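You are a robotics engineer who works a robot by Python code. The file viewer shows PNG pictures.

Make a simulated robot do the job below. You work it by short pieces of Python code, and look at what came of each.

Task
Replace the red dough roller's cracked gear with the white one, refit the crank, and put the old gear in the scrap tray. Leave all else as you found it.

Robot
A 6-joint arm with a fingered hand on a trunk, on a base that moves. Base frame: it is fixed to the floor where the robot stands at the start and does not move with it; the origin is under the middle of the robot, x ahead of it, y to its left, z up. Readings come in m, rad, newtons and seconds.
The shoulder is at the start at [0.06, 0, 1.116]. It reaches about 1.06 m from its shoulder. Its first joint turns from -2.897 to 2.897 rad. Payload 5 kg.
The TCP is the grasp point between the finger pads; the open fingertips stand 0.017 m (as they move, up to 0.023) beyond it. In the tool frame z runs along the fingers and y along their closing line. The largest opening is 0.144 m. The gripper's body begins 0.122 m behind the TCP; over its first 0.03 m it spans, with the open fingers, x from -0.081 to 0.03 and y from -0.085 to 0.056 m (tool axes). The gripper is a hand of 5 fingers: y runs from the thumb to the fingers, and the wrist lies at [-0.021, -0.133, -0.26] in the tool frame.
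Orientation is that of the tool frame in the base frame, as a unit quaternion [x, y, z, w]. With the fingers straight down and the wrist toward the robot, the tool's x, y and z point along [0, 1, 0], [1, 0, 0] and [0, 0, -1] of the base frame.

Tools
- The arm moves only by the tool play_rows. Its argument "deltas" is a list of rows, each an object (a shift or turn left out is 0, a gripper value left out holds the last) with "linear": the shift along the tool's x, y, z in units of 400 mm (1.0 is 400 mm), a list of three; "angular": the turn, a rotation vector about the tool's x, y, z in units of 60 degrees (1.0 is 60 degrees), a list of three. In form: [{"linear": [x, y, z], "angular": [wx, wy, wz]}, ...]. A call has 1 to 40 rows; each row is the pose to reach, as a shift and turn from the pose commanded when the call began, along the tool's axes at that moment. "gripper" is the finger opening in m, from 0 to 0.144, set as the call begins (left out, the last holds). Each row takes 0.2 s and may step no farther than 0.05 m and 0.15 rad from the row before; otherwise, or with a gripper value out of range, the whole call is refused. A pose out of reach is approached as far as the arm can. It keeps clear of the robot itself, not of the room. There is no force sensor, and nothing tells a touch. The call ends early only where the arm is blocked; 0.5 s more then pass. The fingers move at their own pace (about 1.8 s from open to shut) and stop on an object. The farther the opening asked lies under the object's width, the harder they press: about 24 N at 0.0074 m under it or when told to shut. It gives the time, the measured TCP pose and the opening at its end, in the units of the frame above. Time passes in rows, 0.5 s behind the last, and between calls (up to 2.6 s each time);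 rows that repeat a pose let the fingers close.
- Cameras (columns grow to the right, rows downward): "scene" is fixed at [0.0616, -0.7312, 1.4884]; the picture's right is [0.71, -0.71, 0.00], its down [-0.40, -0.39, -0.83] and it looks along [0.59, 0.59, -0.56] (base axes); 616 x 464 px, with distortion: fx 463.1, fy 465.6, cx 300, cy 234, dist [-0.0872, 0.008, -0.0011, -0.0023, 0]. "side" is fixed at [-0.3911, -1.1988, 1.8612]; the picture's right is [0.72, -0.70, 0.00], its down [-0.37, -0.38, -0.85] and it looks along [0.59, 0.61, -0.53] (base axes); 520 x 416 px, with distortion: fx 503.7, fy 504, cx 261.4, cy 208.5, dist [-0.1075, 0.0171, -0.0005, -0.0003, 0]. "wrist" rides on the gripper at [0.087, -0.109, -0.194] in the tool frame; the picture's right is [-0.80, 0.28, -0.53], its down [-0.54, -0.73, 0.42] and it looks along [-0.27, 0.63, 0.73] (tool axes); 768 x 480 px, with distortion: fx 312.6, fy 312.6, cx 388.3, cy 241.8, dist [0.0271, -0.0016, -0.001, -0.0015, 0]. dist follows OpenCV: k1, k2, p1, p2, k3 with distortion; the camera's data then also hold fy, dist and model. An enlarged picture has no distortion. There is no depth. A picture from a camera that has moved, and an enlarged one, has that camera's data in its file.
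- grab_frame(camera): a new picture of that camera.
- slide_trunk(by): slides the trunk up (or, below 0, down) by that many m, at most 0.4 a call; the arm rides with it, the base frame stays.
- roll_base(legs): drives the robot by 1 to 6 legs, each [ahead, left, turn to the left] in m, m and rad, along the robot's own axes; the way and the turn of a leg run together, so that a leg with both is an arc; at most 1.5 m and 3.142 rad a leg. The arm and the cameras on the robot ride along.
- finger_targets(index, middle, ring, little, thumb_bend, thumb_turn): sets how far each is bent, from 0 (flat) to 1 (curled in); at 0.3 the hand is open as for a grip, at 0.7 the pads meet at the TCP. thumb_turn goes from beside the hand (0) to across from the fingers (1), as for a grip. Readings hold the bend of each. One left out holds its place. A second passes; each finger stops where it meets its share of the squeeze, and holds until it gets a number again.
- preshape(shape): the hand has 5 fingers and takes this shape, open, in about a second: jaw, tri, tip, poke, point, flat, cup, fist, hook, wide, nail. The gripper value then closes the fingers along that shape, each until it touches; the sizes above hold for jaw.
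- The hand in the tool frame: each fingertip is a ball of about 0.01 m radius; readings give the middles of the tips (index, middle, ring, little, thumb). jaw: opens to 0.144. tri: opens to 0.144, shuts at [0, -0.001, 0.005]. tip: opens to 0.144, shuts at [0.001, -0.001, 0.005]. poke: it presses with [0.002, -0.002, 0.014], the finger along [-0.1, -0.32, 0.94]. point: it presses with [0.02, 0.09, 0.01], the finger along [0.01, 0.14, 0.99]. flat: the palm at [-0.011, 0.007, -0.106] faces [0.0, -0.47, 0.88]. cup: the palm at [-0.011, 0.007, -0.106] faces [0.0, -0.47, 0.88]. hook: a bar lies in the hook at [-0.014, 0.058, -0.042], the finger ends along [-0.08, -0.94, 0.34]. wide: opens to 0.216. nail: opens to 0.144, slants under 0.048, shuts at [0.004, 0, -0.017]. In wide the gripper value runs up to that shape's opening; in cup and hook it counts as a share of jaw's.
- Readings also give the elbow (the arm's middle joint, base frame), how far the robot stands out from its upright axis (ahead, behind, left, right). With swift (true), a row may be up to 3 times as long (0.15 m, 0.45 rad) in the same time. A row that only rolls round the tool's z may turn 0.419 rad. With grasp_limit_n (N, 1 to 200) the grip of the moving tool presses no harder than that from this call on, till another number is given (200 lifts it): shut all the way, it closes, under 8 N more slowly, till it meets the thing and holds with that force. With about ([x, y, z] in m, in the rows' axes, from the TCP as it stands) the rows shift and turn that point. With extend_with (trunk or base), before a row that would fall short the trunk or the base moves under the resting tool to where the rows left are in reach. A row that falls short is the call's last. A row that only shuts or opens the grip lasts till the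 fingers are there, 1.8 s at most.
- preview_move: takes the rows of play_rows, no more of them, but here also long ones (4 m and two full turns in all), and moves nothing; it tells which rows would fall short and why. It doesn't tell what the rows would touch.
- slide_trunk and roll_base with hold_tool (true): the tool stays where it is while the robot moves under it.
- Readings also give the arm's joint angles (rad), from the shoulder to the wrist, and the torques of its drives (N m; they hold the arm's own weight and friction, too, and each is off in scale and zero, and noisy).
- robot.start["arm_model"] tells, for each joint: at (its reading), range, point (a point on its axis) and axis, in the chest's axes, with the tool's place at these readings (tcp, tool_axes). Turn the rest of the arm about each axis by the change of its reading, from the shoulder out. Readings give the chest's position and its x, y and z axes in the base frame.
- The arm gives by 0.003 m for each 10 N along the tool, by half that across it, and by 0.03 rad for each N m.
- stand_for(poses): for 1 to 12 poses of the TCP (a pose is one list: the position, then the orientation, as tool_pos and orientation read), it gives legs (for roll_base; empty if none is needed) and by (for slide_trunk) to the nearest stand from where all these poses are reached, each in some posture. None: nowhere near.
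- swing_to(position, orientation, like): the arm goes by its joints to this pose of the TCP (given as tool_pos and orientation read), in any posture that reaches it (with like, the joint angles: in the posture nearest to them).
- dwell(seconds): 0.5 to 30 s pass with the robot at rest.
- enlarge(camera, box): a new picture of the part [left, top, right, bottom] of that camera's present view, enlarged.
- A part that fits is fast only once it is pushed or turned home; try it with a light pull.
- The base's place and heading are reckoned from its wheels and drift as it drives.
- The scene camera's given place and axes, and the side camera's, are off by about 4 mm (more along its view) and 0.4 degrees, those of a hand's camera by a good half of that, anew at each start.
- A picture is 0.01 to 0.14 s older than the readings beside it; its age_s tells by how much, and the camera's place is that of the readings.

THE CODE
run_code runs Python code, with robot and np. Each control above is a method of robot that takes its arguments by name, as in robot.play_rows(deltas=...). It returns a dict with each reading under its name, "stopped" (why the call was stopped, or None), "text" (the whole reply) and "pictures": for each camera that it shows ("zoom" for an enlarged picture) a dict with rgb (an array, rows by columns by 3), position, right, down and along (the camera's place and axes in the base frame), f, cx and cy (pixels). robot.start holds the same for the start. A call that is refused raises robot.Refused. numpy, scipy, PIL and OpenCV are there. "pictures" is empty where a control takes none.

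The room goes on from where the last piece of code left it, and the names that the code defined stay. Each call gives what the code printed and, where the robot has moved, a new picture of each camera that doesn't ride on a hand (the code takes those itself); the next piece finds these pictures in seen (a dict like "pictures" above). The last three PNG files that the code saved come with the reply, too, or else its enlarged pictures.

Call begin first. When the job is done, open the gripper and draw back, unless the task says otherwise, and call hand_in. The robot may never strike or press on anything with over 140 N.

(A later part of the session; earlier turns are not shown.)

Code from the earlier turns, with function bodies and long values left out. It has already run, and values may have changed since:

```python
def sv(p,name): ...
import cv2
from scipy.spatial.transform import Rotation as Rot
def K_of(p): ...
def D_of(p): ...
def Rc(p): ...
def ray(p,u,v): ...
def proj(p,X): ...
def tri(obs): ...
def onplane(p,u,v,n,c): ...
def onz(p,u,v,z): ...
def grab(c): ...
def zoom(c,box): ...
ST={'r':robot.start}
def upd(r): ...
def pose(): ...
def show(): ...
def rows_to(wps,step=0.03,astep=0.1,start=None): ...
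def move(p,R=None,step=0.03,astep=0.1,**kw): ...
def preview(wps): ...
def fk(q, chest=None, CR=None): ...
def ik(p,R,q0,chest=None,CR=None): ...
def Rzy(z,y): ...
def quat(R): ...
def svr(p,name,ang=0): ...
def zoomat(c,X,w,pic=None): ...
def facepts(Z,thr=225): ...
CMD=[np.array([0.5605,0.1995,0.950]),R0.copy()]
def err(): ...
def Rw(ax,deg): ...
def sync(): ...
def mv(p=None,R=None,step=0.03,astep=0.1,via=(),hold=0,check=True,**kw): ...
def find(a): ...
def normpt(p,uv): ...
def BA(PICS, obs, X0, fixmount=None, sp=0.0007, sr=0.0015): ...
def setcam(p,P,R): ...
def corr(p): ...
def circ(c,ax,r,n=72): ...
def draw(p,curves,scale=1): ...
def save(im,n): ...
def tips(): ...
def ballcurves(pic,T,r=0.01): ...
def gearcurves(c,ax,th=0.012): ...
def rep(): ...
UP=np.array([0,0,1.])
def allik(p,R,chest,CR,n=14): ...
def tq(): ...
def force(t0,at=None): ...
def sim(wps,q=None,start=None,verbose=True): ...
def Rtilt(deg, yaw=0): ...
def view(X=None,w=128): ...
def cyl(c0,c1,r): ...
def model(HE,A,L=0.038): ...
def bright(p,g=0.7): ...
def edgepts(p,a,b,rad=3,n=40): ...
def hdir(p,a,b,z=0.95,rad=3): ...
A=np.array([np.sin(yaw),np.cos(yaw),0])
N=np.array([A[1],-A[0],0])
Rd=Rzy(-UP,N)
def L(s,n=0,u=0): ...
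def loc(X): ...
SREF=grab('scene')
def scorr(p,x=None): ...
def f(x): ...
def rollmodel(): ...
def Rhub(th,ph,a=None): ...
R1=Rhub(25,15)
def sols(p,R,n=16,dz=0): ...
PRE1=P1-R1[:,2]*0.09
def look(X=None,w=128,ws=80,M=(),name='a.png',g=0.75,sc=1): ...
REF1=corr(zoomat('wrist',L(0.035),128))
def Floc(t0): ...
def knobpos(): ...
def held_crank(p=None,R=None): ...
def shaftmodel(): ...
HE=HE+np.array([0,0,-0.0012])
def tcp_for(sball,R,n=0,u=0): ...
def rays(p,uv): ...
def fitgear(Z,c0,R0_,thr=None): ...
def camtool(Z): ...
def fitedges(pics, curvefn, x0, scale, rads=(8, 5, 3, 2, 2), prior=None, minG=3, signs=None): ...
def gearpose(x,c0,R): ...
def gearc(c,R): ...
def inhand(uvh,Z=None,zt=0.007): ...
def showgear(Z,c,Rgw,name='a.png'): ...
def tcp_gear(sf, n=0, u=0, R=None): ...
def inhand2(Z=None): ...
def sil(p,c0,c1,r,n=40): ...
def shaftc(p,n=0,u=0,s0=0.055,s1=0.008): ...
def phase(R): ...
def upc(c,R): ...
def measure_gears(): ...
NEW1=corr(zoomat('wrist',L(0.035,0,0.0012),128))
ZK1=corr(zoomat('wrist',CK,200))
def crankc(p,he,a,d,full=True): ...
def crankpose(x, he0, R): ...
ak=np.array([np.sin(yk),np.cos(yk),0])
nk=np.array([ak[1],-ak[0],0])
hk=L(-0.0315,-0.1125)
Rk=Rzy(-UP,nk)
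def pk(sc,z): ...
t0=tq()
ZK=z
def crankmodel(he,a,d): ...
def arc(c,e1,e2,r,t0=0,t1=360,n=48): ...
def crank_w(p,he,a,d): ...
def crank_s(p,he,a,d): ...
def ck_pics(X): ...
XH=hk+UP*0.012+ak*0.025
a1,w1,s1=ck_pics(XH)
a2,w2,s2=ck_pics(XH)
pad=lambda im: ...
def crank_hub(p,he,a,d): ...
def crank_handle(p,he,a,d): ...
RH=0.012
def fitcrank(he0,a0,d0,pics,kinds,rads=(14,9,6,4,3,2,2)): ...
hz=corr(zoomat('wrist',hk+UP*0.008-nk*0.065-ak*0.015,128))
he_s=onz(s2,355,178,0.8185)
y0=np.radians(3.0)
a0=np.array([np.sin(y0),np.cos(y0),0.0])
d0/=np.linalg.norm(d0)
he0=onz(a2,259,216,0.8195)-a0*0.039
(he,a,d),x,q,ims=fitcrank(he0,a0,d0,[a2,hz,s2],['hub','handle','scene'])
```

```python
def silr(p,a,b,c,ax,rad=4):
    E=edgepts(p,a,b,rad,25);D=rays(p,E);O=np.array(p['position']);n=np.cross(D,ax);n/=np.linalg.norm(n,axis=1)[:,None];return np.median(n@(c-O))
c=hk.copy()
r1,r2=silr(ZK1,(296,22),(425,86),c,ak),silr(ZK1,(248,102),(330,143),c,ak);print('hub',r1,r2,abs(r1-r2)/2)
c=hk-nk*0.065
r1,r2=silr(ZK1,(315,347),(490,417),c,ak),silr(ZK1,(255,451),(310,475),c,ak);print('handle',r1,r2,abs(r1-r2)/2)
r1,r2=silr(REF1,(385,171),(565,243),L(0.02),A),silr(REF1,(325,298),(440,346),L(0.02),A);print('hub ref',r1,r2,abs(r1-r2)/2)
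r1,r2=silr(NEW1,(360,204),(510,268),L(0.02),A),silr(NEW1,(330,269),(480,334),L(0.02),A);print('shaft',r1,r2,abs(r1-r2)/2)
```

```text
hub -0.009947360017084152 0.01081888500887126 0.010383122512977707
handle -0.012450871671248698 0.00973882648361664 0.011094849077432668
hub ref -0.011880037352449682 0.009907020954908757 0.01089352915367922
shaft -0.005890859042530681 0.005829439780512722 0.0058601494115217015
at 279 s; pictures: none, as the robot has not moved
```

```python
RH=0.011;RHUB=0.0105
def crank_hub(p,he,a,d):
    w=np.cross(a,d)
    return [arc(he+a*0.039,d,w,RHUB,n=60),arc(he+a*0.039,d,w,0.0071,n=40)]+sil(p,he+a*0.012,he+a*0.037,RHUB,30)
def crank_s(p,he,a,d):
    w=np.cross(a,d)
    return [arc(he,d,w,RHUB)]+sil(p,he+a*0.002,he+a*0.018,RHUB,15)+sil(p,he+d*0.065-a*0.004,he+d*0.065-a*0.040,RH,30)
def fitcrank(he0,a0,d0,pics,kinds,rads=(14,9,6,4,3,2,2),ssig=0.002):
    d0=d0-a0*(d0@a0);d0/=np.linalg.norm(d0)
    Rm=np.array([a0,d0,np.cross(a0,d0)]).T;km={id(p):k for p,k in zip(pics,kinds)}
    def cp(x):
        Rn=Rot.from_rotvec(x[3:6]).as_matrix()@Rm;return he0+a0*0.03+x[:3]-Rn[:,0]*0.03,Rn[:,0],Rn[:,1]
    def fn(x,p):
        he,a,d=cp(x);k=km[id(p)]
        if k=='hub': return crank_hub(p,he,a,d)
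        if k=='handle': return crank_handle(p,he,a,d)
        return crank_s(p,he+x[6]*p['right']+x[7]*p['down'],a,d)
    x,q,n=fitedges(pics,fn,np.zeros(8),[.001]*3+[.03]*3+[.001]*2,rads=rads,minG=1.2,prior=lambda x:np.tile(np.r_[x[6:8]/ssig,x[3:6]/0.3]/5,25))
    return cp(x),x,(q,n),[draw(bright(p,0.6),fn(x,p)) for p in pics]
(he,a,d),x,q,ims=fitcrank(he0,a0,d0,[a2,hz,s2],['hub','handle','scene'])
print(loc(he),a,d,x,q,'yaw',np.degrees(np.arctan2(a[0],a[1])),'handle z',(he+d*0.065)[2],(he+d*0.065-a*0.045)[2])
p,R=camtool(a2);heT,aT,dT=R.T@(he-p),R.T@a,R.T@d;print(heT+aT*0.039,aT,dT)
def Ralign(Rb):
    a=Rb@aT;v=np.cross(a,A);return Rot.from_rotvec(v/np.linalg.norm(v)*np.arcsin(np.linalg.norm(v))).as_matrix()@Rb
R4=Ralign(Rd)
def tcp_crank(so,n=0,u=0): return L(so,n,u)-R4@(heT+aT*0.039)   # so: s of the hub's open end
P=CMD[0].copy()
path=[(P+UP*0.04-A*0.005,Rk),(tcp_crank(-0.02,-0.06,0.0),R4),(tcp_crank(-0.02,0,0.0),R4),(tcp_crank(-0.012,0.0005,0.0015),R4)]
sim(path)
mv(*path[3],via=path[:3],step=0.012,hold=1);rep()
def measure_crank():
    p,R=CMD;he0,a0,d0=p+R@heT,R@aT,R@dT
    za=corr(zoomat('wrist',he0+a0*0.045,128));zh=corr(zoomat('wrist',he0+d0*0.065-a0*0.015,128));zs=scorr(zoomat('scene',he0+d0*0.02+a0*0.02,100,scorr(SREF)))
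    p,R=camtool(za);he0,a0,d0=p+R@heT,R@aT,R@dT
    (he,a,d),x,q,ims=fitcrank(he0,a0,d0,[za,zh,zs],['hub','handle','scene'],ssig=0.001)
    print('open end',loc(he+a*0.039)*1000,'axis n,u deg',np.degrees([a@N,a@UP]),'arm',d,'x',x*1000,q)
    print('tool',R.T@(he+a*0.039-p),R.T@a,R.T@d)
    ims[0]=draw(dict(za,rgb=ims[0]),shaftc(za,s0=0.039)+shaftmodel()[1:]);ims[2]=draw(dict(zs,rgb=ims[2]),shaftc(zs,s0=0.039)+shaftmodel()[1:])
    save(np.vstack([np.hstack(ims[:2]),np.hstack([pad(ims[2]),np.zeros((480,920,3),'uint8')])]),'a.png')
    return R.T@(he-p),R.T@a,R.T@d,za,zs,he,a
mc=measure_crank()
```

```text
[-0.0329 -0.1134 -0.0666] [0.0753 0.996  0.0484] [-0.997   0.076  -0.0139] [ 0.0009 -0.     -0.0013  0.0506  0.0328 -0.0222 -0.0002 -0.0004] (np.float64(0.6591928251121076), 446) yaw 4.321411081341176 handle z 0.8158420970114525 0.8136629941038026
[ 0.0134 -0.003   0.0095] [ 0.9982 -0.0364 -0.048 ] [-0.0359 -0.9993  0.0095]
to [ 0.7625 -0.5347  0.871 ] q [-0.19  0.37  1.91 -1.11  0.73  1.41] maxstep 0.06 err 0.0000 min|q6| 0.69 margin 0.65 elbow [ 0.39 -0.77  1.37] wrist [ 0.63 -0.54  1.13]
to [ 0.814  -0.5635  0.8935] q [-0.11  0.42  1.77 -1.05  0.83  1.23] maxstep 0.05 err 0.0000 min|q6| 0.75 margin 0.69 elbow [ 0.41 -0.77  1.36] wrist [ 0.68 -0.55  1.15]
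to [ 0.8734 -0.5723  0.8935] q [-0.03  0.52  1.61 -1.    0.82  1.1 ] maxstep 0.04 err 0.0000 min|q6| 0.82 margin 0.83 elbow [ 0.44 -0.77  1.34] wrist [ 0.74 -0.56  1.15]
to [ 0.875  -0.5644  0.895 ] q [-0.04  0.54  1.59 -0.99  0.84  1.09] maxstep 0.02 err 0.0000 min|q6| 0.84 margin 0.98 elbow [ 0.44 -0.76  1.34] wrist [ 0.74 -0.55  1.16]
[ 0.875  -0.5644  0.895 ] [-1.7 -1.2 -2.2] gap 0.0133 tq [-0.13, -29.28, 2.38, -16.79, -1.4, -0.78, 0.17] tips [[12.0, 15.1, 6.0], [-11.3, 14.0, 5.1], [0.3, -21.0, 4.5]]
open end [-14.3177   0.972   -3.708 ] axis n,u deg [ 1.3095 -2.0452] arm [-0.9851  0.1671 -0.04  ] x [  1.104   -1.9137  -2.0053 -42.5997 -22.2606 -25.1424  -3.5746  -2.0429] (np.float64(0.6100917431192661), 436)
tool [ 0.0119 -0.0014  0.012 ] [ 0.9999 -0.0109 -0.0094] [-0.0105 -0.9993  0.037 ]
at 283 s; pictures: scene, side, a.png
```

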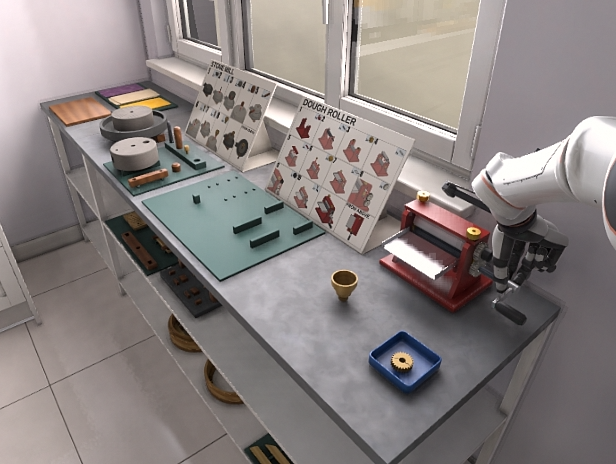

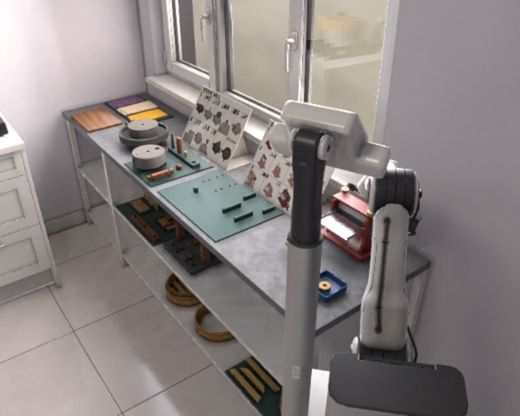

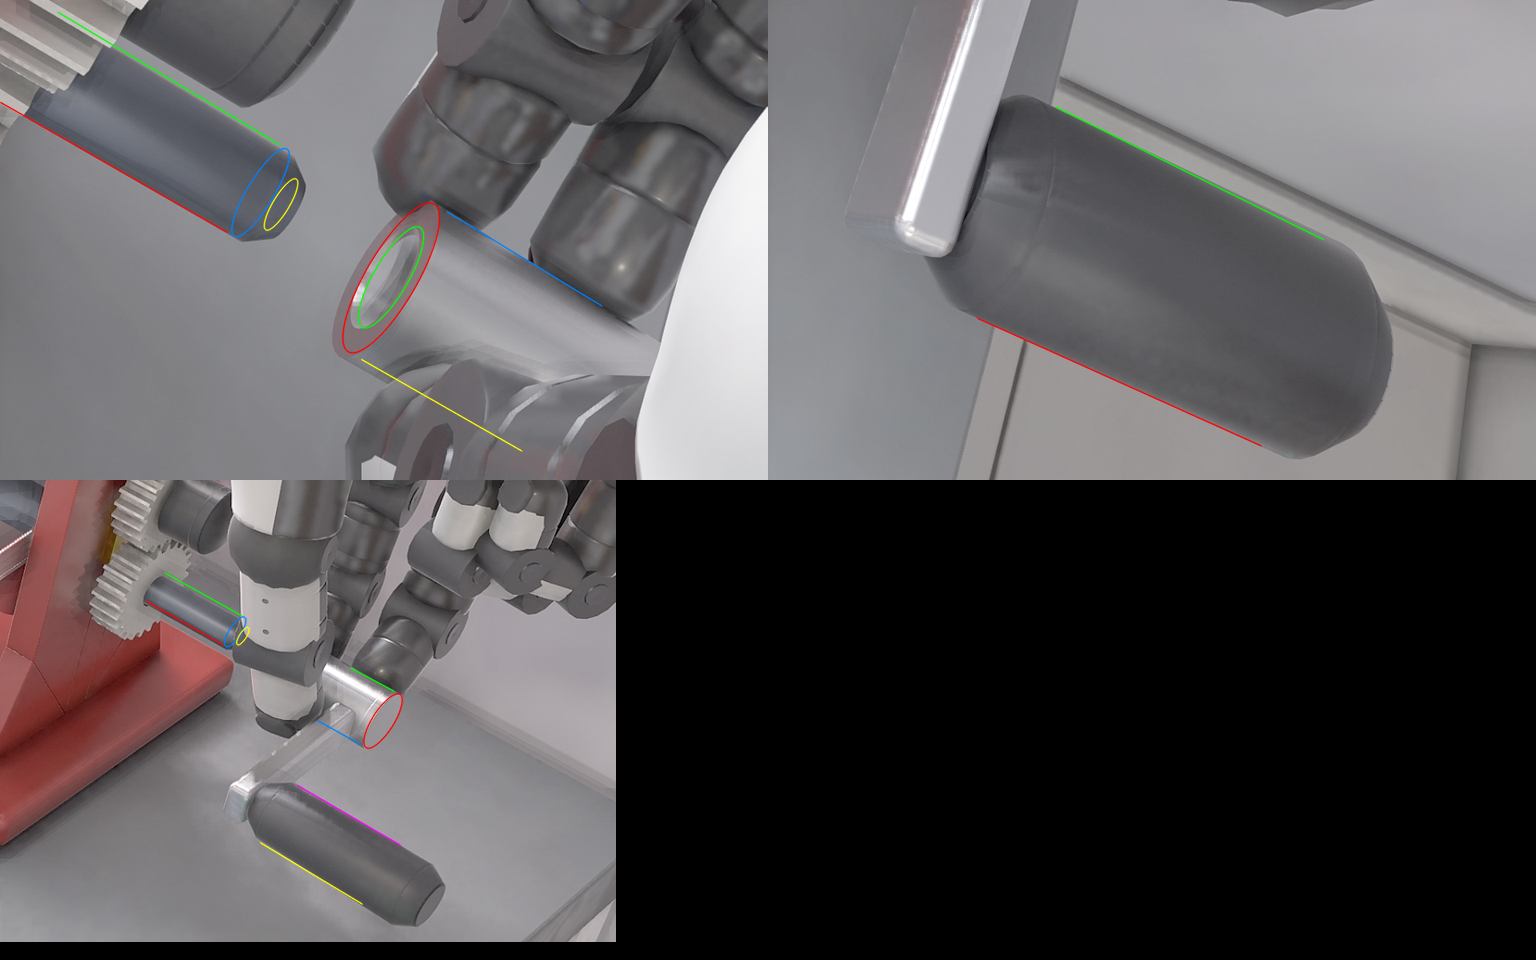

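```python
def plane(p,a,b,rad=4):
    E=edgepts(p,a,b,rad,30);D=rays(p,E);D/=np.linalg.norm(D,axis=1)[:,None]
    for it in range(3):
        n=np.linalg.svd(D)[2][2];r=D@n;D=D[np.abs(r)<max(2*r.std(),1e-5)]
    return n*np.sign(n@(N+UP))
def cylplane(p,c0,c1,r,rad=4):
    ns=[plane(p,*proj(p,s)[[0,-1]],rad) for s in sil(p,c0,c1,r)];n=ns[0]+ns[1];return n/np.linalg.norm(n)
_,_,_,za,zs,he,a=mc
zs6=scorr(zoomat('scene',L(-0.02,-0.01,-0.005),96,scorr(SREF)));zs7=scorr(zoomat('scene',L(-0.05,-0.01,0),50,scorr(SREF)))
p,R=camtool(za);d=R@mc[2]
zh=corr(zoomat('wrist',he+d*0.065-a*0.015,128))
nw=cylplane(za,L(0.033),L(0.009),0.006,6);ns=cylplane(zs6,L(0.036),L(0.009),0.006,4)
print('shaft planes',nw@A,ns@A,'offsets of model',nw@(L(0.01)-za['position']),ns@(L(0.01)-zs6['position']))
nh=cylplane(zh,he+d*0.065-a*0.004,he+d*0.065-a*0.038,0.011,5)
o2=-0.0036*zs['right']-0.002*zs['down']
nh2=cylplane(zs,he+o2+d*0.065-a*0.006,he+o2+d*0.065-a*0.040,0.011,3)
ax=np.cross(nh,nh2);ax*=np.sign(ax@A)/np.linalg.norm(ax);print('handle axis',np.degrees([ax@N,ax@UP]),'in-plane tilts',np.degrees([nh@A,nh2@A]),nh@N,nh@UP,nh2@N,nh2@UP)
save(np.hstack([cv2.resize(bright(za,0.6)['rgb'][150:400,280:530],None,fx=3,fy=3,interpolation=cv2.INTER_CUBIC),cv2.resize(bright(zs7,0.6)['rgb'][100:350,180:430],None,fx=3,fy=3,interpolation=cv2.INTER_CUBIC)]),'a.png')
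```

```text
shaft planes -0.003431583582765208 0.000989119955332467 offsets of model 0.0002444688001935995 0.0011399868886859755
handle axis [ 0.5649 -0.1128] in-plane tilts [-0.5319 -0.2877] 0.9806108552007485 0.19574519315226122 0.6593466188470293 0.7518223383851038
at 283 s; pictures: a.png
```

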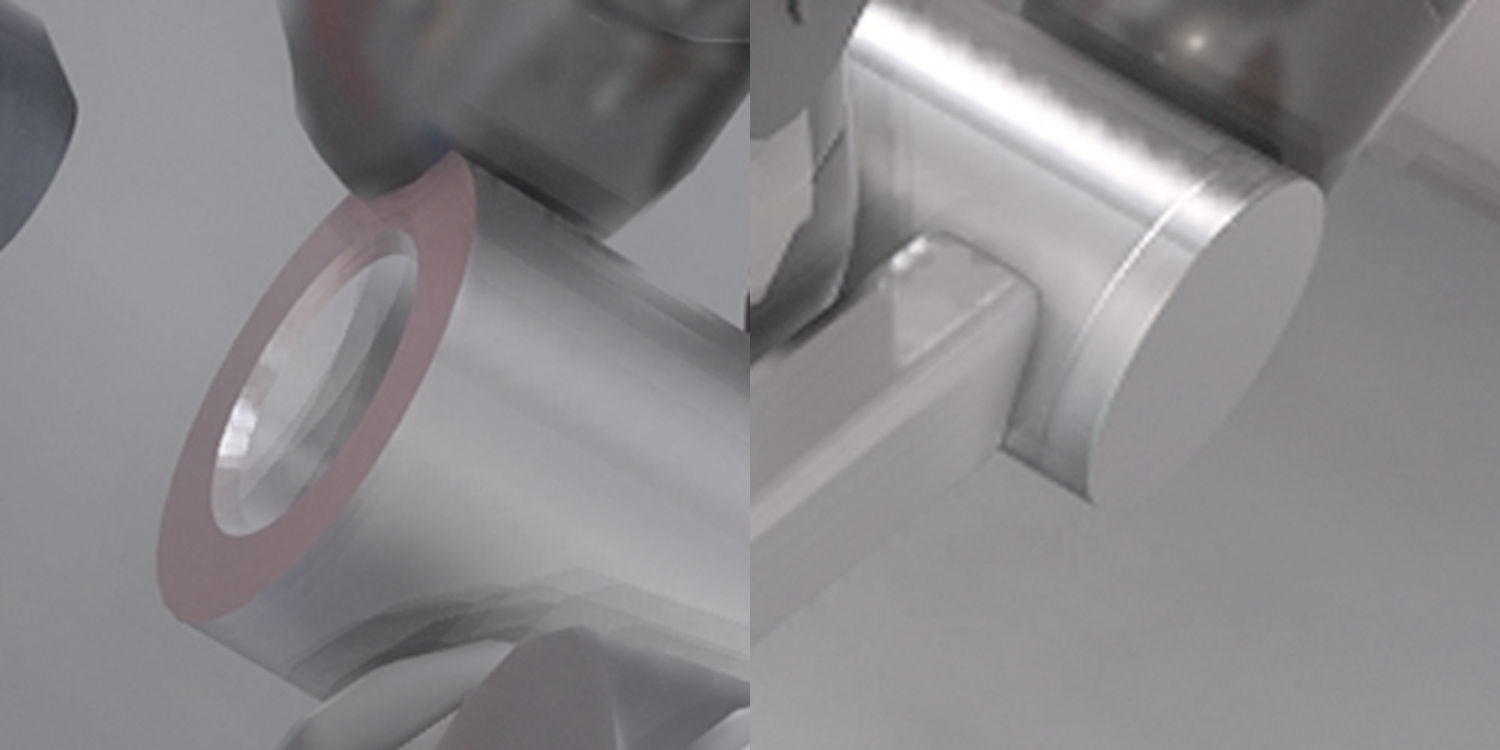

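```python
def off(p,uv,n,X):
    o,dd=ray(p,*uv);return (dd@n)*np.linalg.norm(X-o)
ow=off(za,(384.8,276.8),nw,L(-0.014));os_=off(zs7,(330.8,213.5),ns,L(-0.053))
os_+=0.039*(ax@ns)
Mx=np.array([[nw@N,nw@UP],[ns@N,ns@UP]]);nu=np.linalg.solve(Mx,[ow,os_]);print(ow,os_,Mx,nu)
print(loc(onplane(za,384.8,276.8,UP,L(0,0,nu[1])[2])),loc(onplane(zs7,330.8,213.5,UP,L(0,0,nu[1])[2])))
```

```text
-0.0009256940996789432 -0.000550535775002062 [[0.8848 0.4659]
 [0.622  0.783 ]] [-0.0012  0.0002]
[-0.012  -0.0015  0.0002] [-0.0506 -0.0032  0.0002]
at 283 s; pictures: none, as the robot has not moved
```

```python
n_,u_=0.0016,0.0018
mv(tcp_crank(-0.004,n_,u_),R4,step=0.004,check=False);t0=tq()
ims=[]
for so in(0.0,0.002,0.004,0.006,0.008,0.010,0.013,0.016,0.019,0.022,0.025,0.028):
    mv(tcp_crank(so,n_,u_),R4,step=0.003,check=False);F=Floc(t0);print(so,F,np.round(err()[0],1),ST['r']['finger_gap'])
    if so in(0.002,0.010): ims.append(corr(zoomat('wrist',L(0.005),160)))
    if np.abs(F).max()>6: break
SO=so
save(np.hstack([bright(z,0.6)['rgb'] for z in ims]),'b.png')
look(X=L(0.005,-0.01),w=200,ws=110,M=shaftmodel());rep()
```

```text
0.0 [ 0.   0.8 -0.2] [-0.3  0.2 -3.1] 0.0133
0.002 [ 0.2 -0.2 -0.1] [-2.  -0.6 -2.1] 0.0131
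0.004 [ 0.6  0.8 -1. ] [ 0.  -0.6 -1.3] 0.0127
0.006 [-0.   0.5 -0.6] [-1.3  0.4 -2.9] 0.0118
0.008 [ 0.   2.2 -2.5] [-1.3 -0.7 -2.3] 0.0117
0.01 [-0.5  1.6 -2.2] [-1.6  0.1 -1. ] 0.0116
0.013 [-0.1  1.3 -2.1] [-1.2 -0.8 -2.3] 0.0122
0.016 [-0.5  1.8 -2.8] [-0.5 -1.3 -1.1] 0.0123
0.019 [-0.4  1.4 -2.7] [-0.8 -0.4 -2.4] 0.0123
0.022 [-1.2  2.4 -2.6] [-1.8 -0.5 -2.3] 0.0123
0.025 [-1.7  1.  -1.6] [-0.1 -0.9 -1.9] 0.0123
0.028 [-1.   1.6 -2.9] [-0.5 -1.5 -1.3] 0.0123
[ 0.882  -0.525   0.8953] [-0.5 -1.5 -1.3] gap 0.0123 tq [-1.5, -31.33, 2.26, -18.21, -1.32, -1.0, 0.21] tips [[13.5, 15.4, 5.3], [-12.5, 13.8, 4.0], [0.0, -22.1, 4.8]]
at 291 s; pictures: scene, side, b.png, a.png
```

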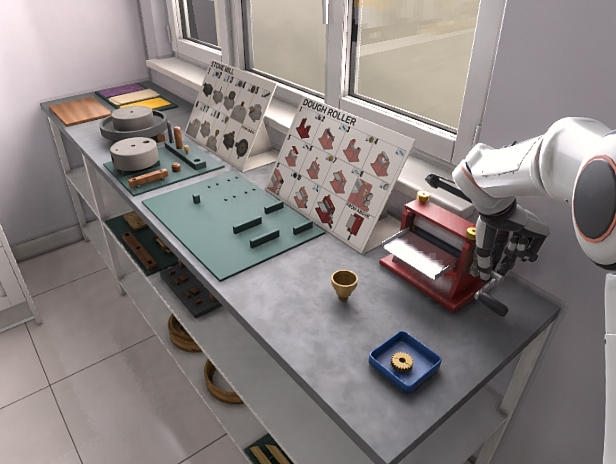

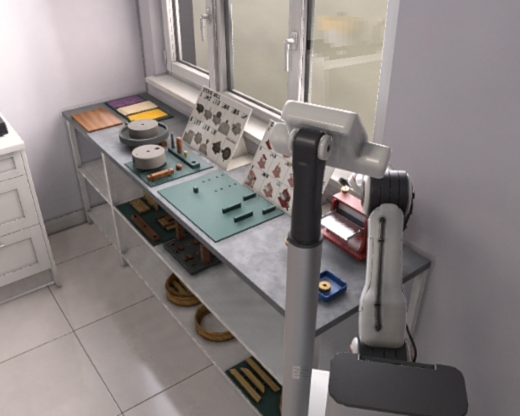

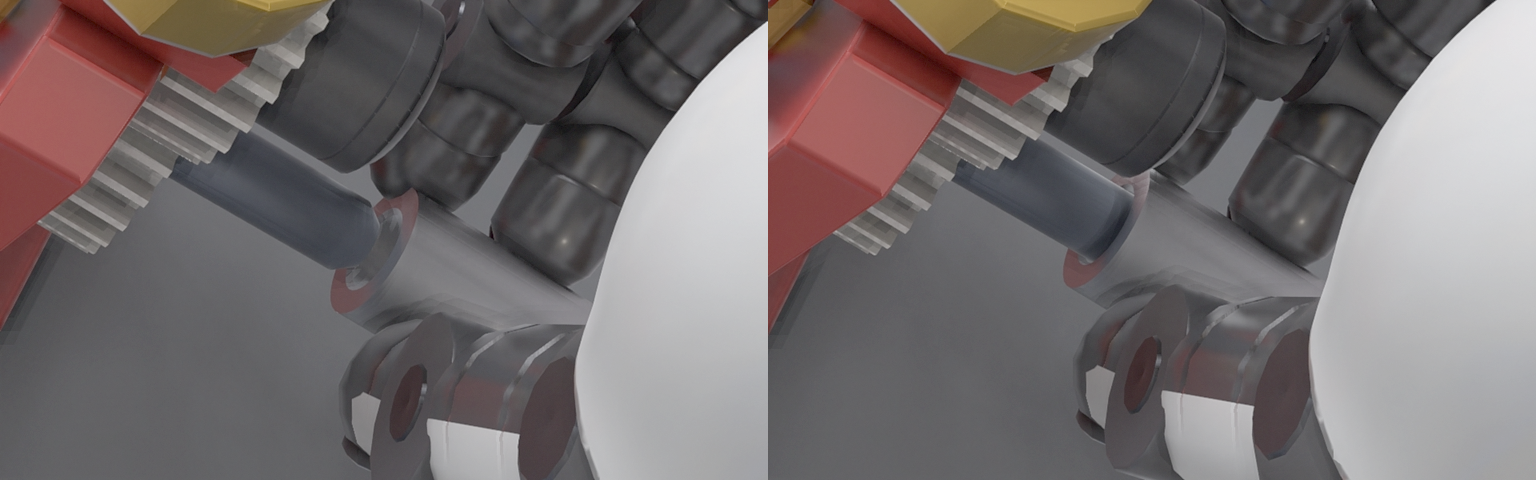

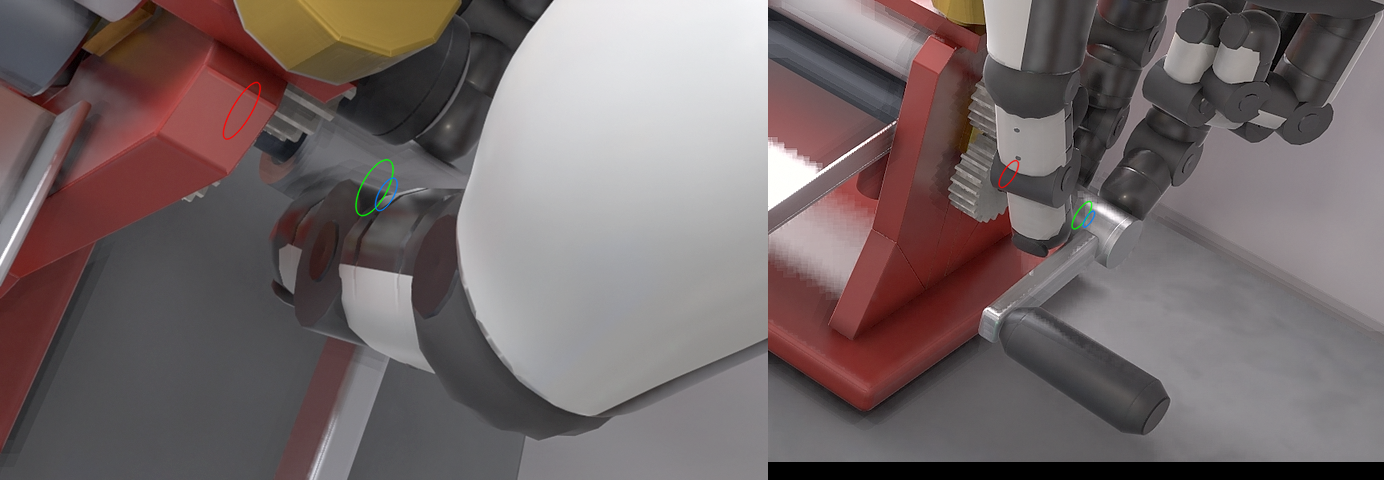

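```python
mv(tcp_crank(SO,n_,u_-0.001),R4,check=False);print(Floc(t0))
ims=[]
def sz(): return bright(scorr(zoomat('scene',L(-0.01,-0.02,-0.025),120,scorr(SREF))))['rgb']
for lim in(5,3,2,1):
    mv(check=False,gripper=0.0,grasp_limit_n=lim,hold=6);print(lim,ST['r']['finger_gap'],Floc(t0));ims.append(sz())
save(np.vstack([np.hstack(ims[:2]),np.hstack(ims[2:])]),'a.png')
```

```text
[-1.5  0.8 -1.2]
5 0.0125 [-0.3  0.9 -0.6]
3 0.0138 [-0.   1.1 -0.2]
2 0.0129 [-0.3  0.4  0.9]
1 0.013 [-0.3  1.2  0.8]
at 297 s; pictures: scene, side, a.png
```

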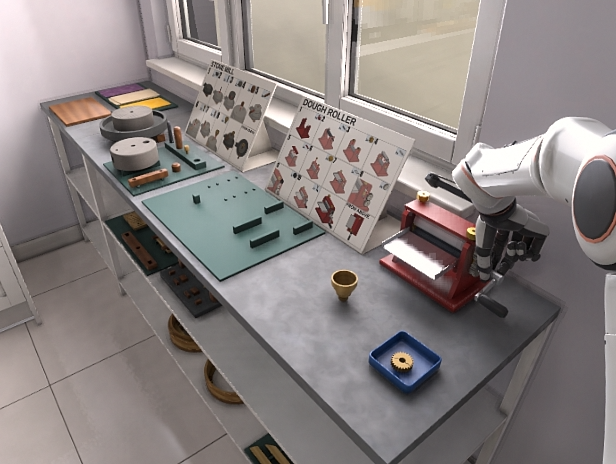

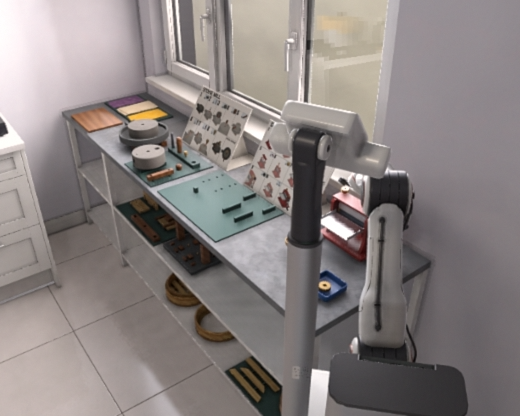

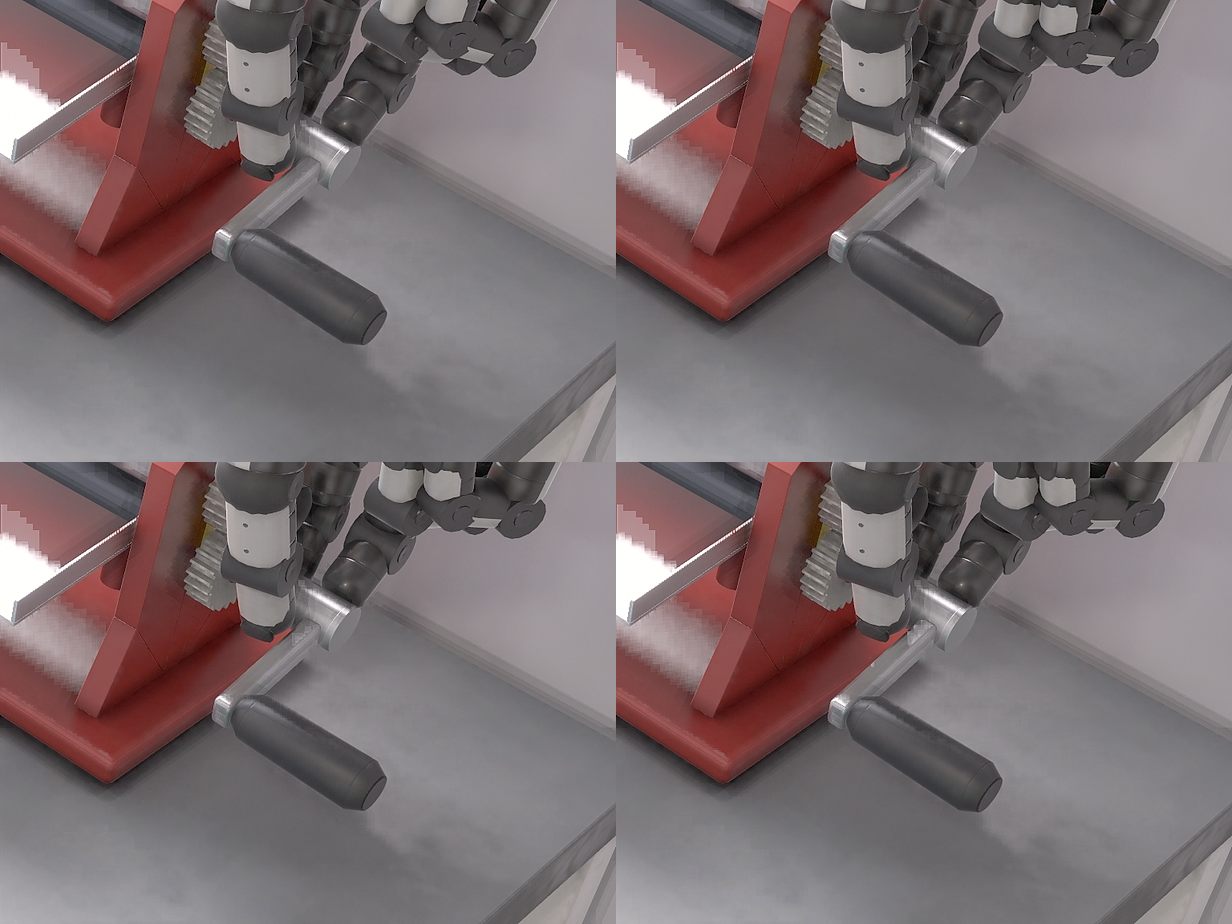

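```python
print(ST['r']['bend'],ST['r']['fingertips'])
b0=ST['r']['bend'][4];ims=[]
for b in np.arange(b0+0.004,b0-0.03,-0.004):
    r=upd(robot.finger_targets(thumb_bend=float(b)));im=sz();ims.append(im)
    dif=np.abs(im[230:340,240:390].astype(float)-ims[0][230:340,240:390]).mean();print(round(b,3),r['finger_gap'],r['fingertips'][4],round(dif,1))
    if dif>14: break
upd(robot.dwell(seconds=2));ims.append(sz())
save(np.vstack([np.hstack([ims[0],ims[max(0,len(ims)-3)]]),np.hstack(ims[-2:])]),'a.png')
```

```text
[0.66, 0.67, 0.97, 0.98, 0.66, 1.0] [[0.0134, 0.0161, 0.0065], [-0.0118, 0.0165, 0.0051], [-0.035, -0.01, -0.0827], [-0.0513, -0.0108, -0.0917], [-0.0008, -0.0233, 0.0052]]
0.664 0.0264 [0.0001, -0.0226, 0.0058] 0.0
0.66 0.0283 [0.0001, -0.0255, 0.0065] 1.8
0.656 0.027 [-0.0004, -0.0232, 0.004] 3.7
0.652 0.0269 [0.0, -0.0231, 0.005] 2.7
0.648 0.0275 [-0.0004, -0.0239, 0.0059] 2.3
0.644 0.0274 [-0.0001, -0.024, 0.0037] 2.0
0.64 0.0271 [-0.0004, -0.0228, 0.0052] 2.2
0.636 0.03 [-0.0013, -0.0259, 0.0049] 1.9
0.632 0.0283 [0.0, -0.0244, 0.0055] 1.9
at 309 s; pictures: scene, side, a.png
```

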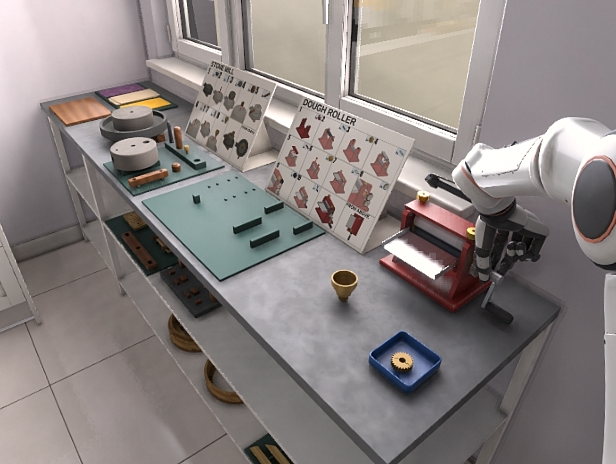

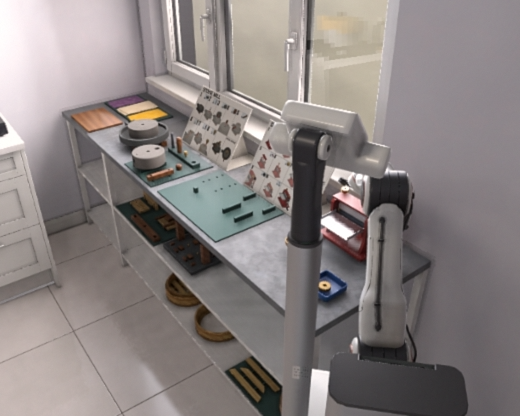

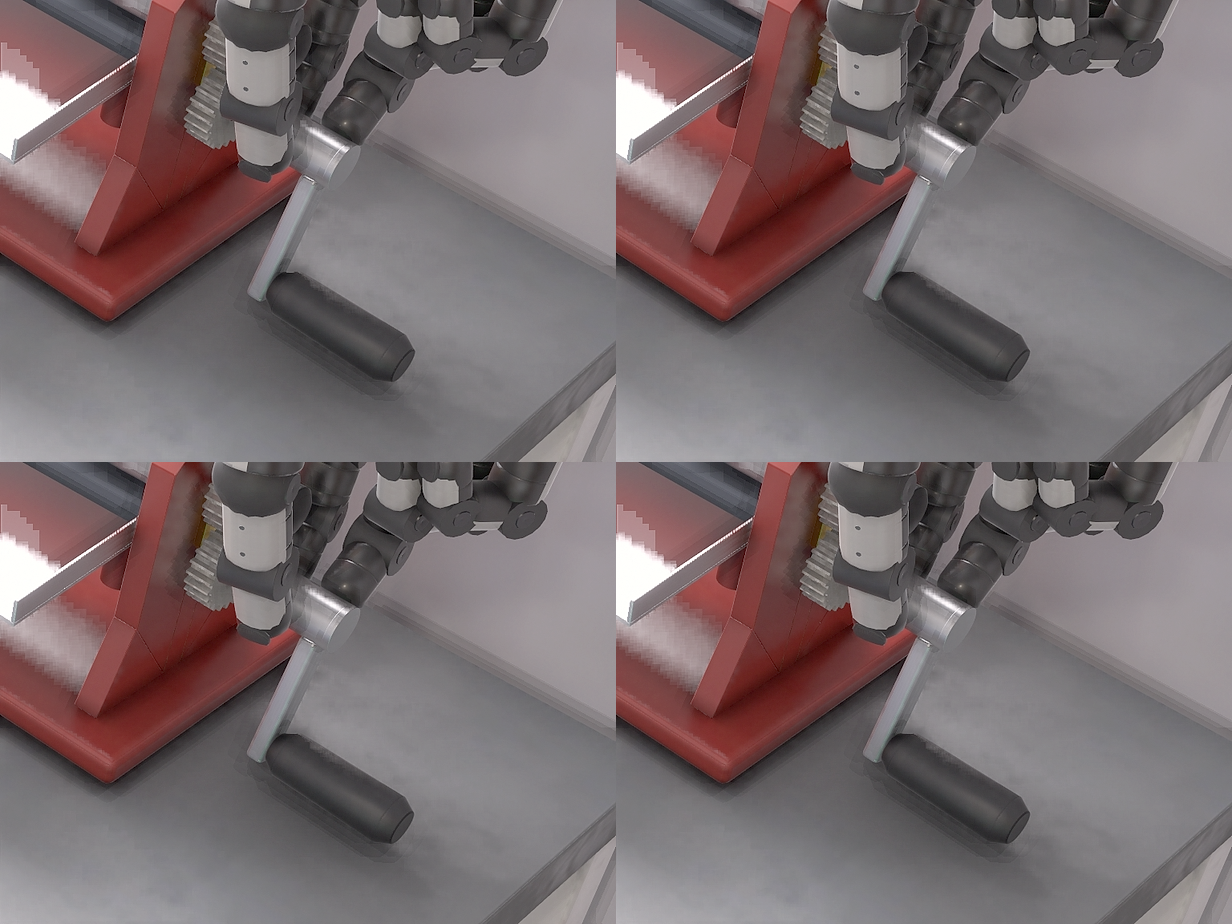

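```python
mv(check=False,gripper=0.048,grasp_limit_n=22,hold=2);rep()
P=CMD[0].copy()
P1b=L(0.021)-R1[:,2]*0.0055+UP*0.001
path=[(P-A*0.012+UP*0.02,R4),(P-A*0.03+UP*0.10,R4),(PRE1-A*0.02,R1),(P1b-A*0.02,R1)]
sim(path)
mv(*path[1],via=path[:1],step=0.012)
upd(robot.preshape(shape='tip'));mv(gripper=0.05,hold=2)
mv(*path[2],astep=0.06,step=0.02,hold=1)
zq=corr(zoomat('wrist',L(0.01,0,-0.015),200))
save(draw(bright(zq),crankmodel(L(-0.011),A,-UP)+rollmodel()[:2]),'a.png')
```

```text
[ 0.882  -0.525   0.8943] [-1.5 -0.9 -0.1] gap 0.0488 tq [-0.26, -29.96, 2.3, -16.59, -1.4, -0.71, 0.12] tips [[13.0, 34.3, 5.5], [-13.0, 34.0, 5.2], [-1.1, -34.7, 3.5]]
to [ 0.8802 -0.5369  0.9143] q [-0.07  0.57  1.49 -0.97  0.92  1.03] maxstep 0.02 err 0.0000 min|q6| 0.91 margin 1.07 elbow [ 0.45 -0.75  1.33] wrist [ 0.75 -0.52  1.18]
to [ 0.8776 -0.5547  0.9943] q [-0.05  0.46  1.46 -0.92  1.04  0.85] maxstep 0.04 err 0.0000 min|q6| 0.94 margin 1.08 elbow [ 0.42 -0.78  1.36] wrist [ 0.74 -0.54  1.26]
to [ 0.8337 -0.557   0.9681] q [-0.12  0.21  2.14 -2.1   0.68  2.39] maxstep 0.21 err 0.0000 min|q6| 0.62 margin 0.43 elbow [ 0.35 -0.82  1.39] wrist [ 0.6  -0.61  1.13]
to [ 0.8734 -0.5393  0.8891] q [-0.09  0.46  2.03 -2.32  0.73  2.6 ] maxstep 0.05 err 0.0000 min|q6| 0.69 margin 0.40 elbow [ 0.42 -0.77  1.36] wrist [ 0.64 -0.59  1.06]
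at 318 s; pictures: scene, side, a.png
```

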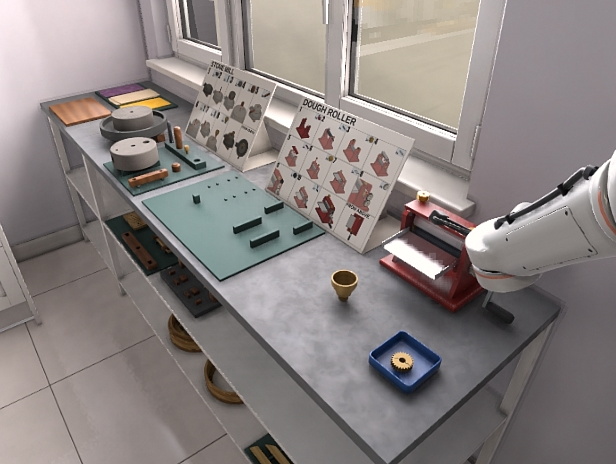

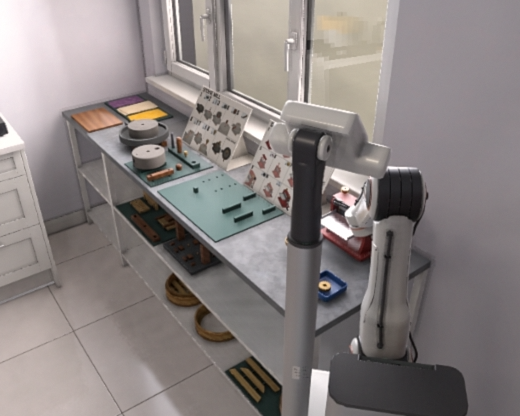

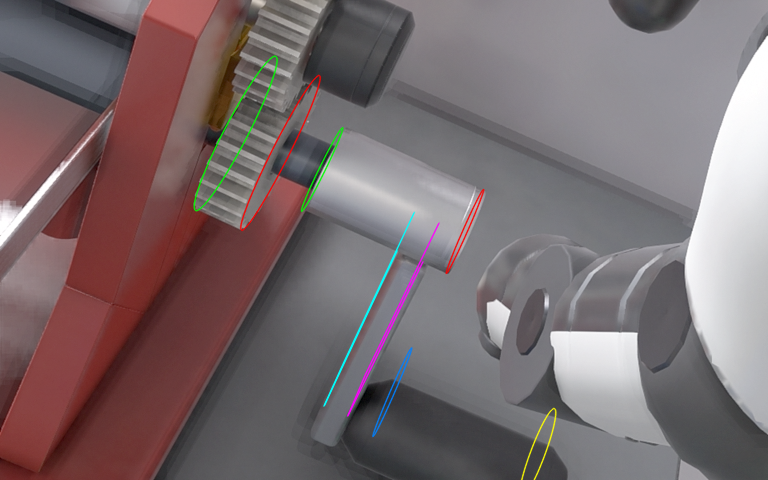

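```python
def tcp_hub(s,R,n=0.001,u=0.001): return L(s,n,u)-R@np.array([0,0.001,0.0055])
R5=Rhub(18,15)
mv(tcp_hub(0.002,R5),R5,via=[(tcp_hub(0.002,R5)-R5[:,2]*0.07,R5)],step=0.015)
mv(tcp_hub(0.010,R5),R5,step=0.004,hold=1);t0=tq();rep()
mv(check=False,gripper=0.0,grasp_limit_n=22,hold=5);rep();print(Floc(t0))
mv(tcp_hub(0.010,R1),R1,astep=0.03,check=False);print(Floc(t0))
ims=[]
for s in np.arange(0.013,0.0305,0.001):
    if s<0.018 and round(s*1000)%2==0: continue
    mv(tcp_hub(s,R1),R1,check=False);F=Floc(t0);print(round(s,3),F,np.round(err()[0],1),ST['r']['finger_gap'])
    if F[0]<-9: break
SH=s
zb=corr(zoomat('wrist',L(0.02),200))
M=crankmodel(HE,A,-UP)[:2]+rollmodel()[:2]
save(draw(bright(zb),M),'a.png')
```

```text
[ 0.8754 -0.5305  0.889 ] [-1.   0.3 -1.9] gap 0.0504 tq [-0.19, -25.57, 2.42, -15.18, -1.05, 1.67, 0.09] tips [[-0.1, 35.1, 5.0], [-12.6, -5.1, -67.1], [-0.5, -36.1, 3.9]]
[ 0.8754 -0.5305  0.889 ] [-1.   0.1 -2.2] gap 0.0173 tq [-0.04, -26.17, 2.42, -15.53, -0.95, 1.75, 0.06] tips [[1.3, 19.0, 6.0], [-12.0, -3.8, -82.7], [0.2, -16.8, 3.4]]
[ 0.4  0.3 -1. ]
[ 1.8  2.3 -3.2]
0.013 [ 0.8  2.7 -2.1] [-0.8 -1.  -1.9] 0.0168
0.015 [ 0.5  2.5 -1.3] [-2.1 -1.6 -1.9] 0.0168
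0.017 [ 0.6  2.2 -1. ] [-1.9 -0.4 -0.4] 0.0168
0.019 [-0.5  1.1 -1.5] [-1.2 -0.1 -1.6] 0.0168
0.02 [-0.4  3.6 -1.7] [-1.5 -0.8 -1.6] 0.0168
0.021 [-0.2  4.  -2.2] [-0.7 -1.9 -1.4] 0.0168
0.022 [-2.5  0.7 -0.2] [-1.8 -1.7 -1.4] 0.0168
0.023 [-2.7  1.3 -0.2] [-1.8 -2.3 -1.4] 0.0168
0.024 [-3.6  2.1 -1.1] [-1.2 -2.  -1. ] 0.0168
0.025 [-7.2  0.7  0.5] [-1.5 -3.1 -1. ] 0.0168
0.026 [-8.1  0.6  0.5] [-1.5 -3.7 -0.9] 0.0168
0.027 [-10.2   1.2   0.9] [-1.6 -4.5 -0.9] 0.0168
at 331 s; pictures: scene, side, a.png
```

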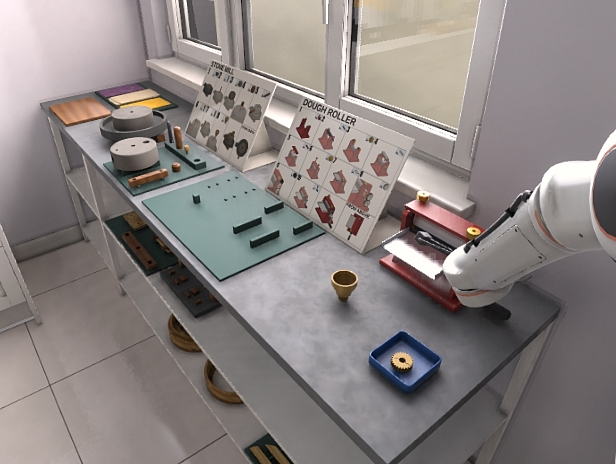

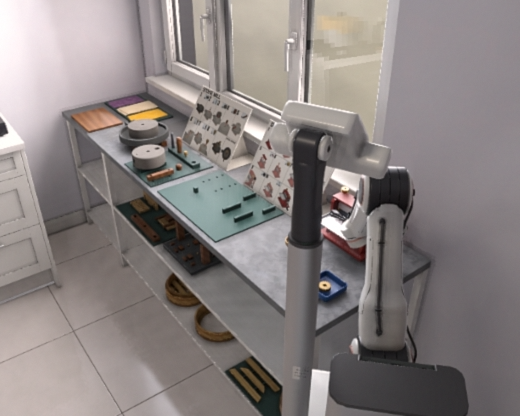

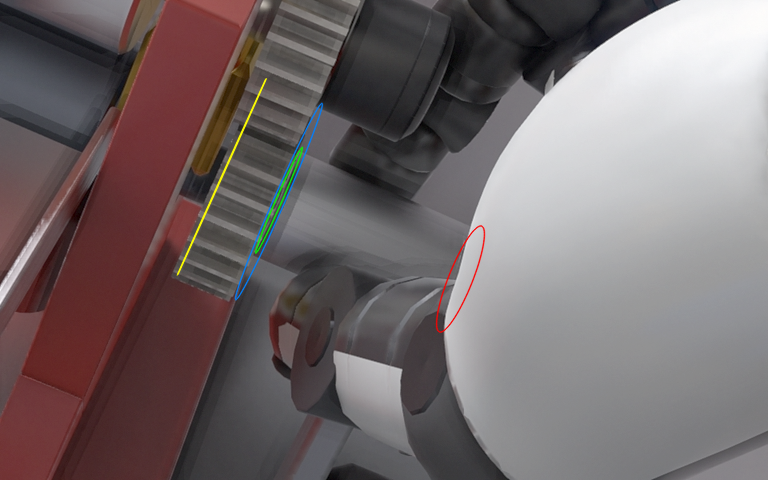

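```python
ims=[]
for s in(0.024,0.022,0.021,0.020,0.019,0.018,0.017):
    mv(tcp_hub(s,R1),R1,check=False);F=Floc(t0);print(round(s,3),F,np.round(err()[0],1),ST['r']['finger_gap'])
    if s==0.021: ims.append(corr(zoomat('wrist',L(0.035),128)))
    if F[0]>3.5: break
ims.append(corr(zoomat('wrist',L(0.035),128)))
save(np.hstack([draw(bright(z,0.6),M) for z in ims]),'a.png')
```

```text
0.024 [-5.2  2.9 -0.5] [-1.2 -1.9 -0.9] 0.0167
0.022 [-2.   1.9 -1.2] [-0.7 -0.4 -0.9] 0.0163
0.021 [-1.1  0.4 -0.1] [-0.7 -0.7 -1.2] 0.0162
0.02 [ 3.8  2.8 -2.2] [-0.6 -0.2 -1.1] 0.0162
at 332 s; pictures: scene, side, a.png
```

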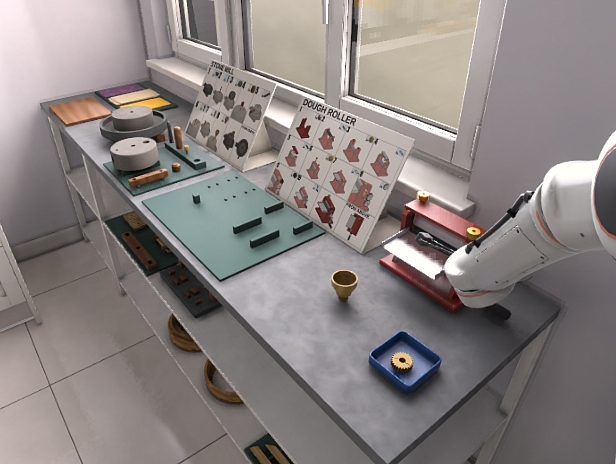

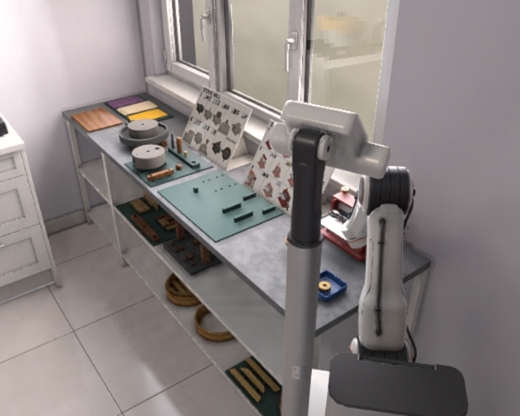

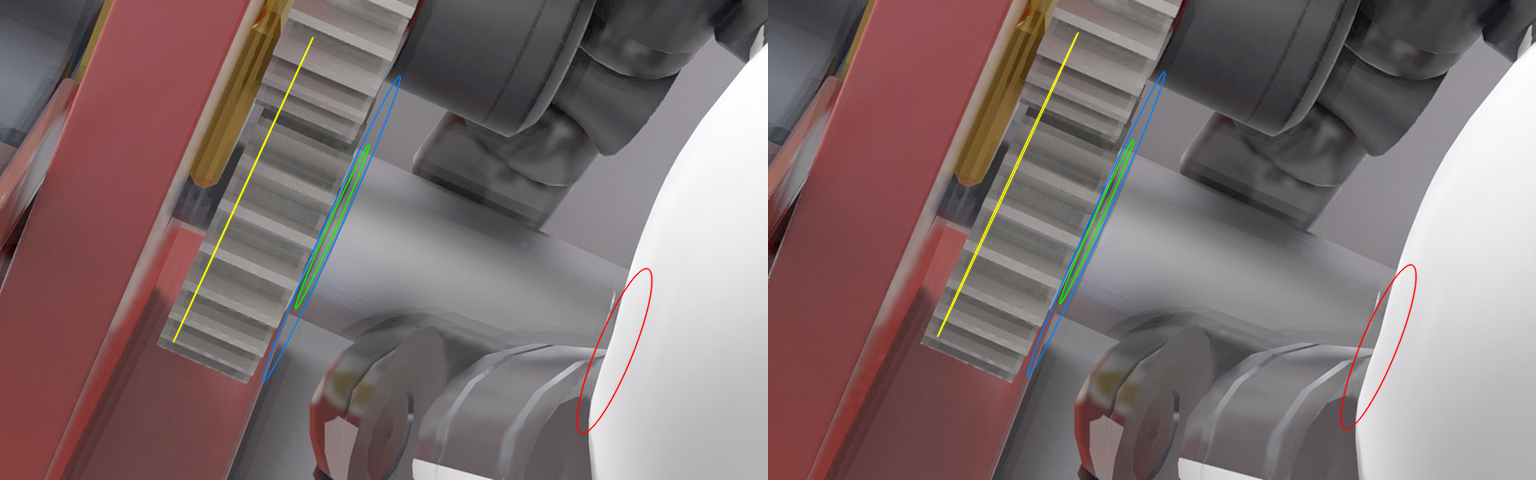

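```python
for s in(0.019,0.018):
    mv(tcp_hub(s,R1),R1,check=False);F=Floc(t0);print(round(s,3),F,np.round(err()[0],1),ST['r']['finger_gap'])
z2=corr(zoomat('wrist',L(0.035),128))
mv(tcp_hub(0.0245,R1),R1,step=0.003,check=False);print(Floc(t0))
mv(tcp_hub(0.0215,R1),R1,step=0.003,check=False);print(Floc(t0))
z3=corr(zoomat('wrist',L(0.035),128))
save(np.hstack([bright(z,0.6)['rgb'] for z in(z2,z3)]),'a.png')
```

```text
0.019 [5.4 2.3 0. ] [ 1.3  1.6 -2.5] 0.0162
0.018 [6.4 2.  0.4] [ 1.   2.2 -2.5] 0.0162
[-3.  -0.4  0.7]
[ 0.6  3.1 -1.2]
at 334 s; pictures: scene, side, a.png
```

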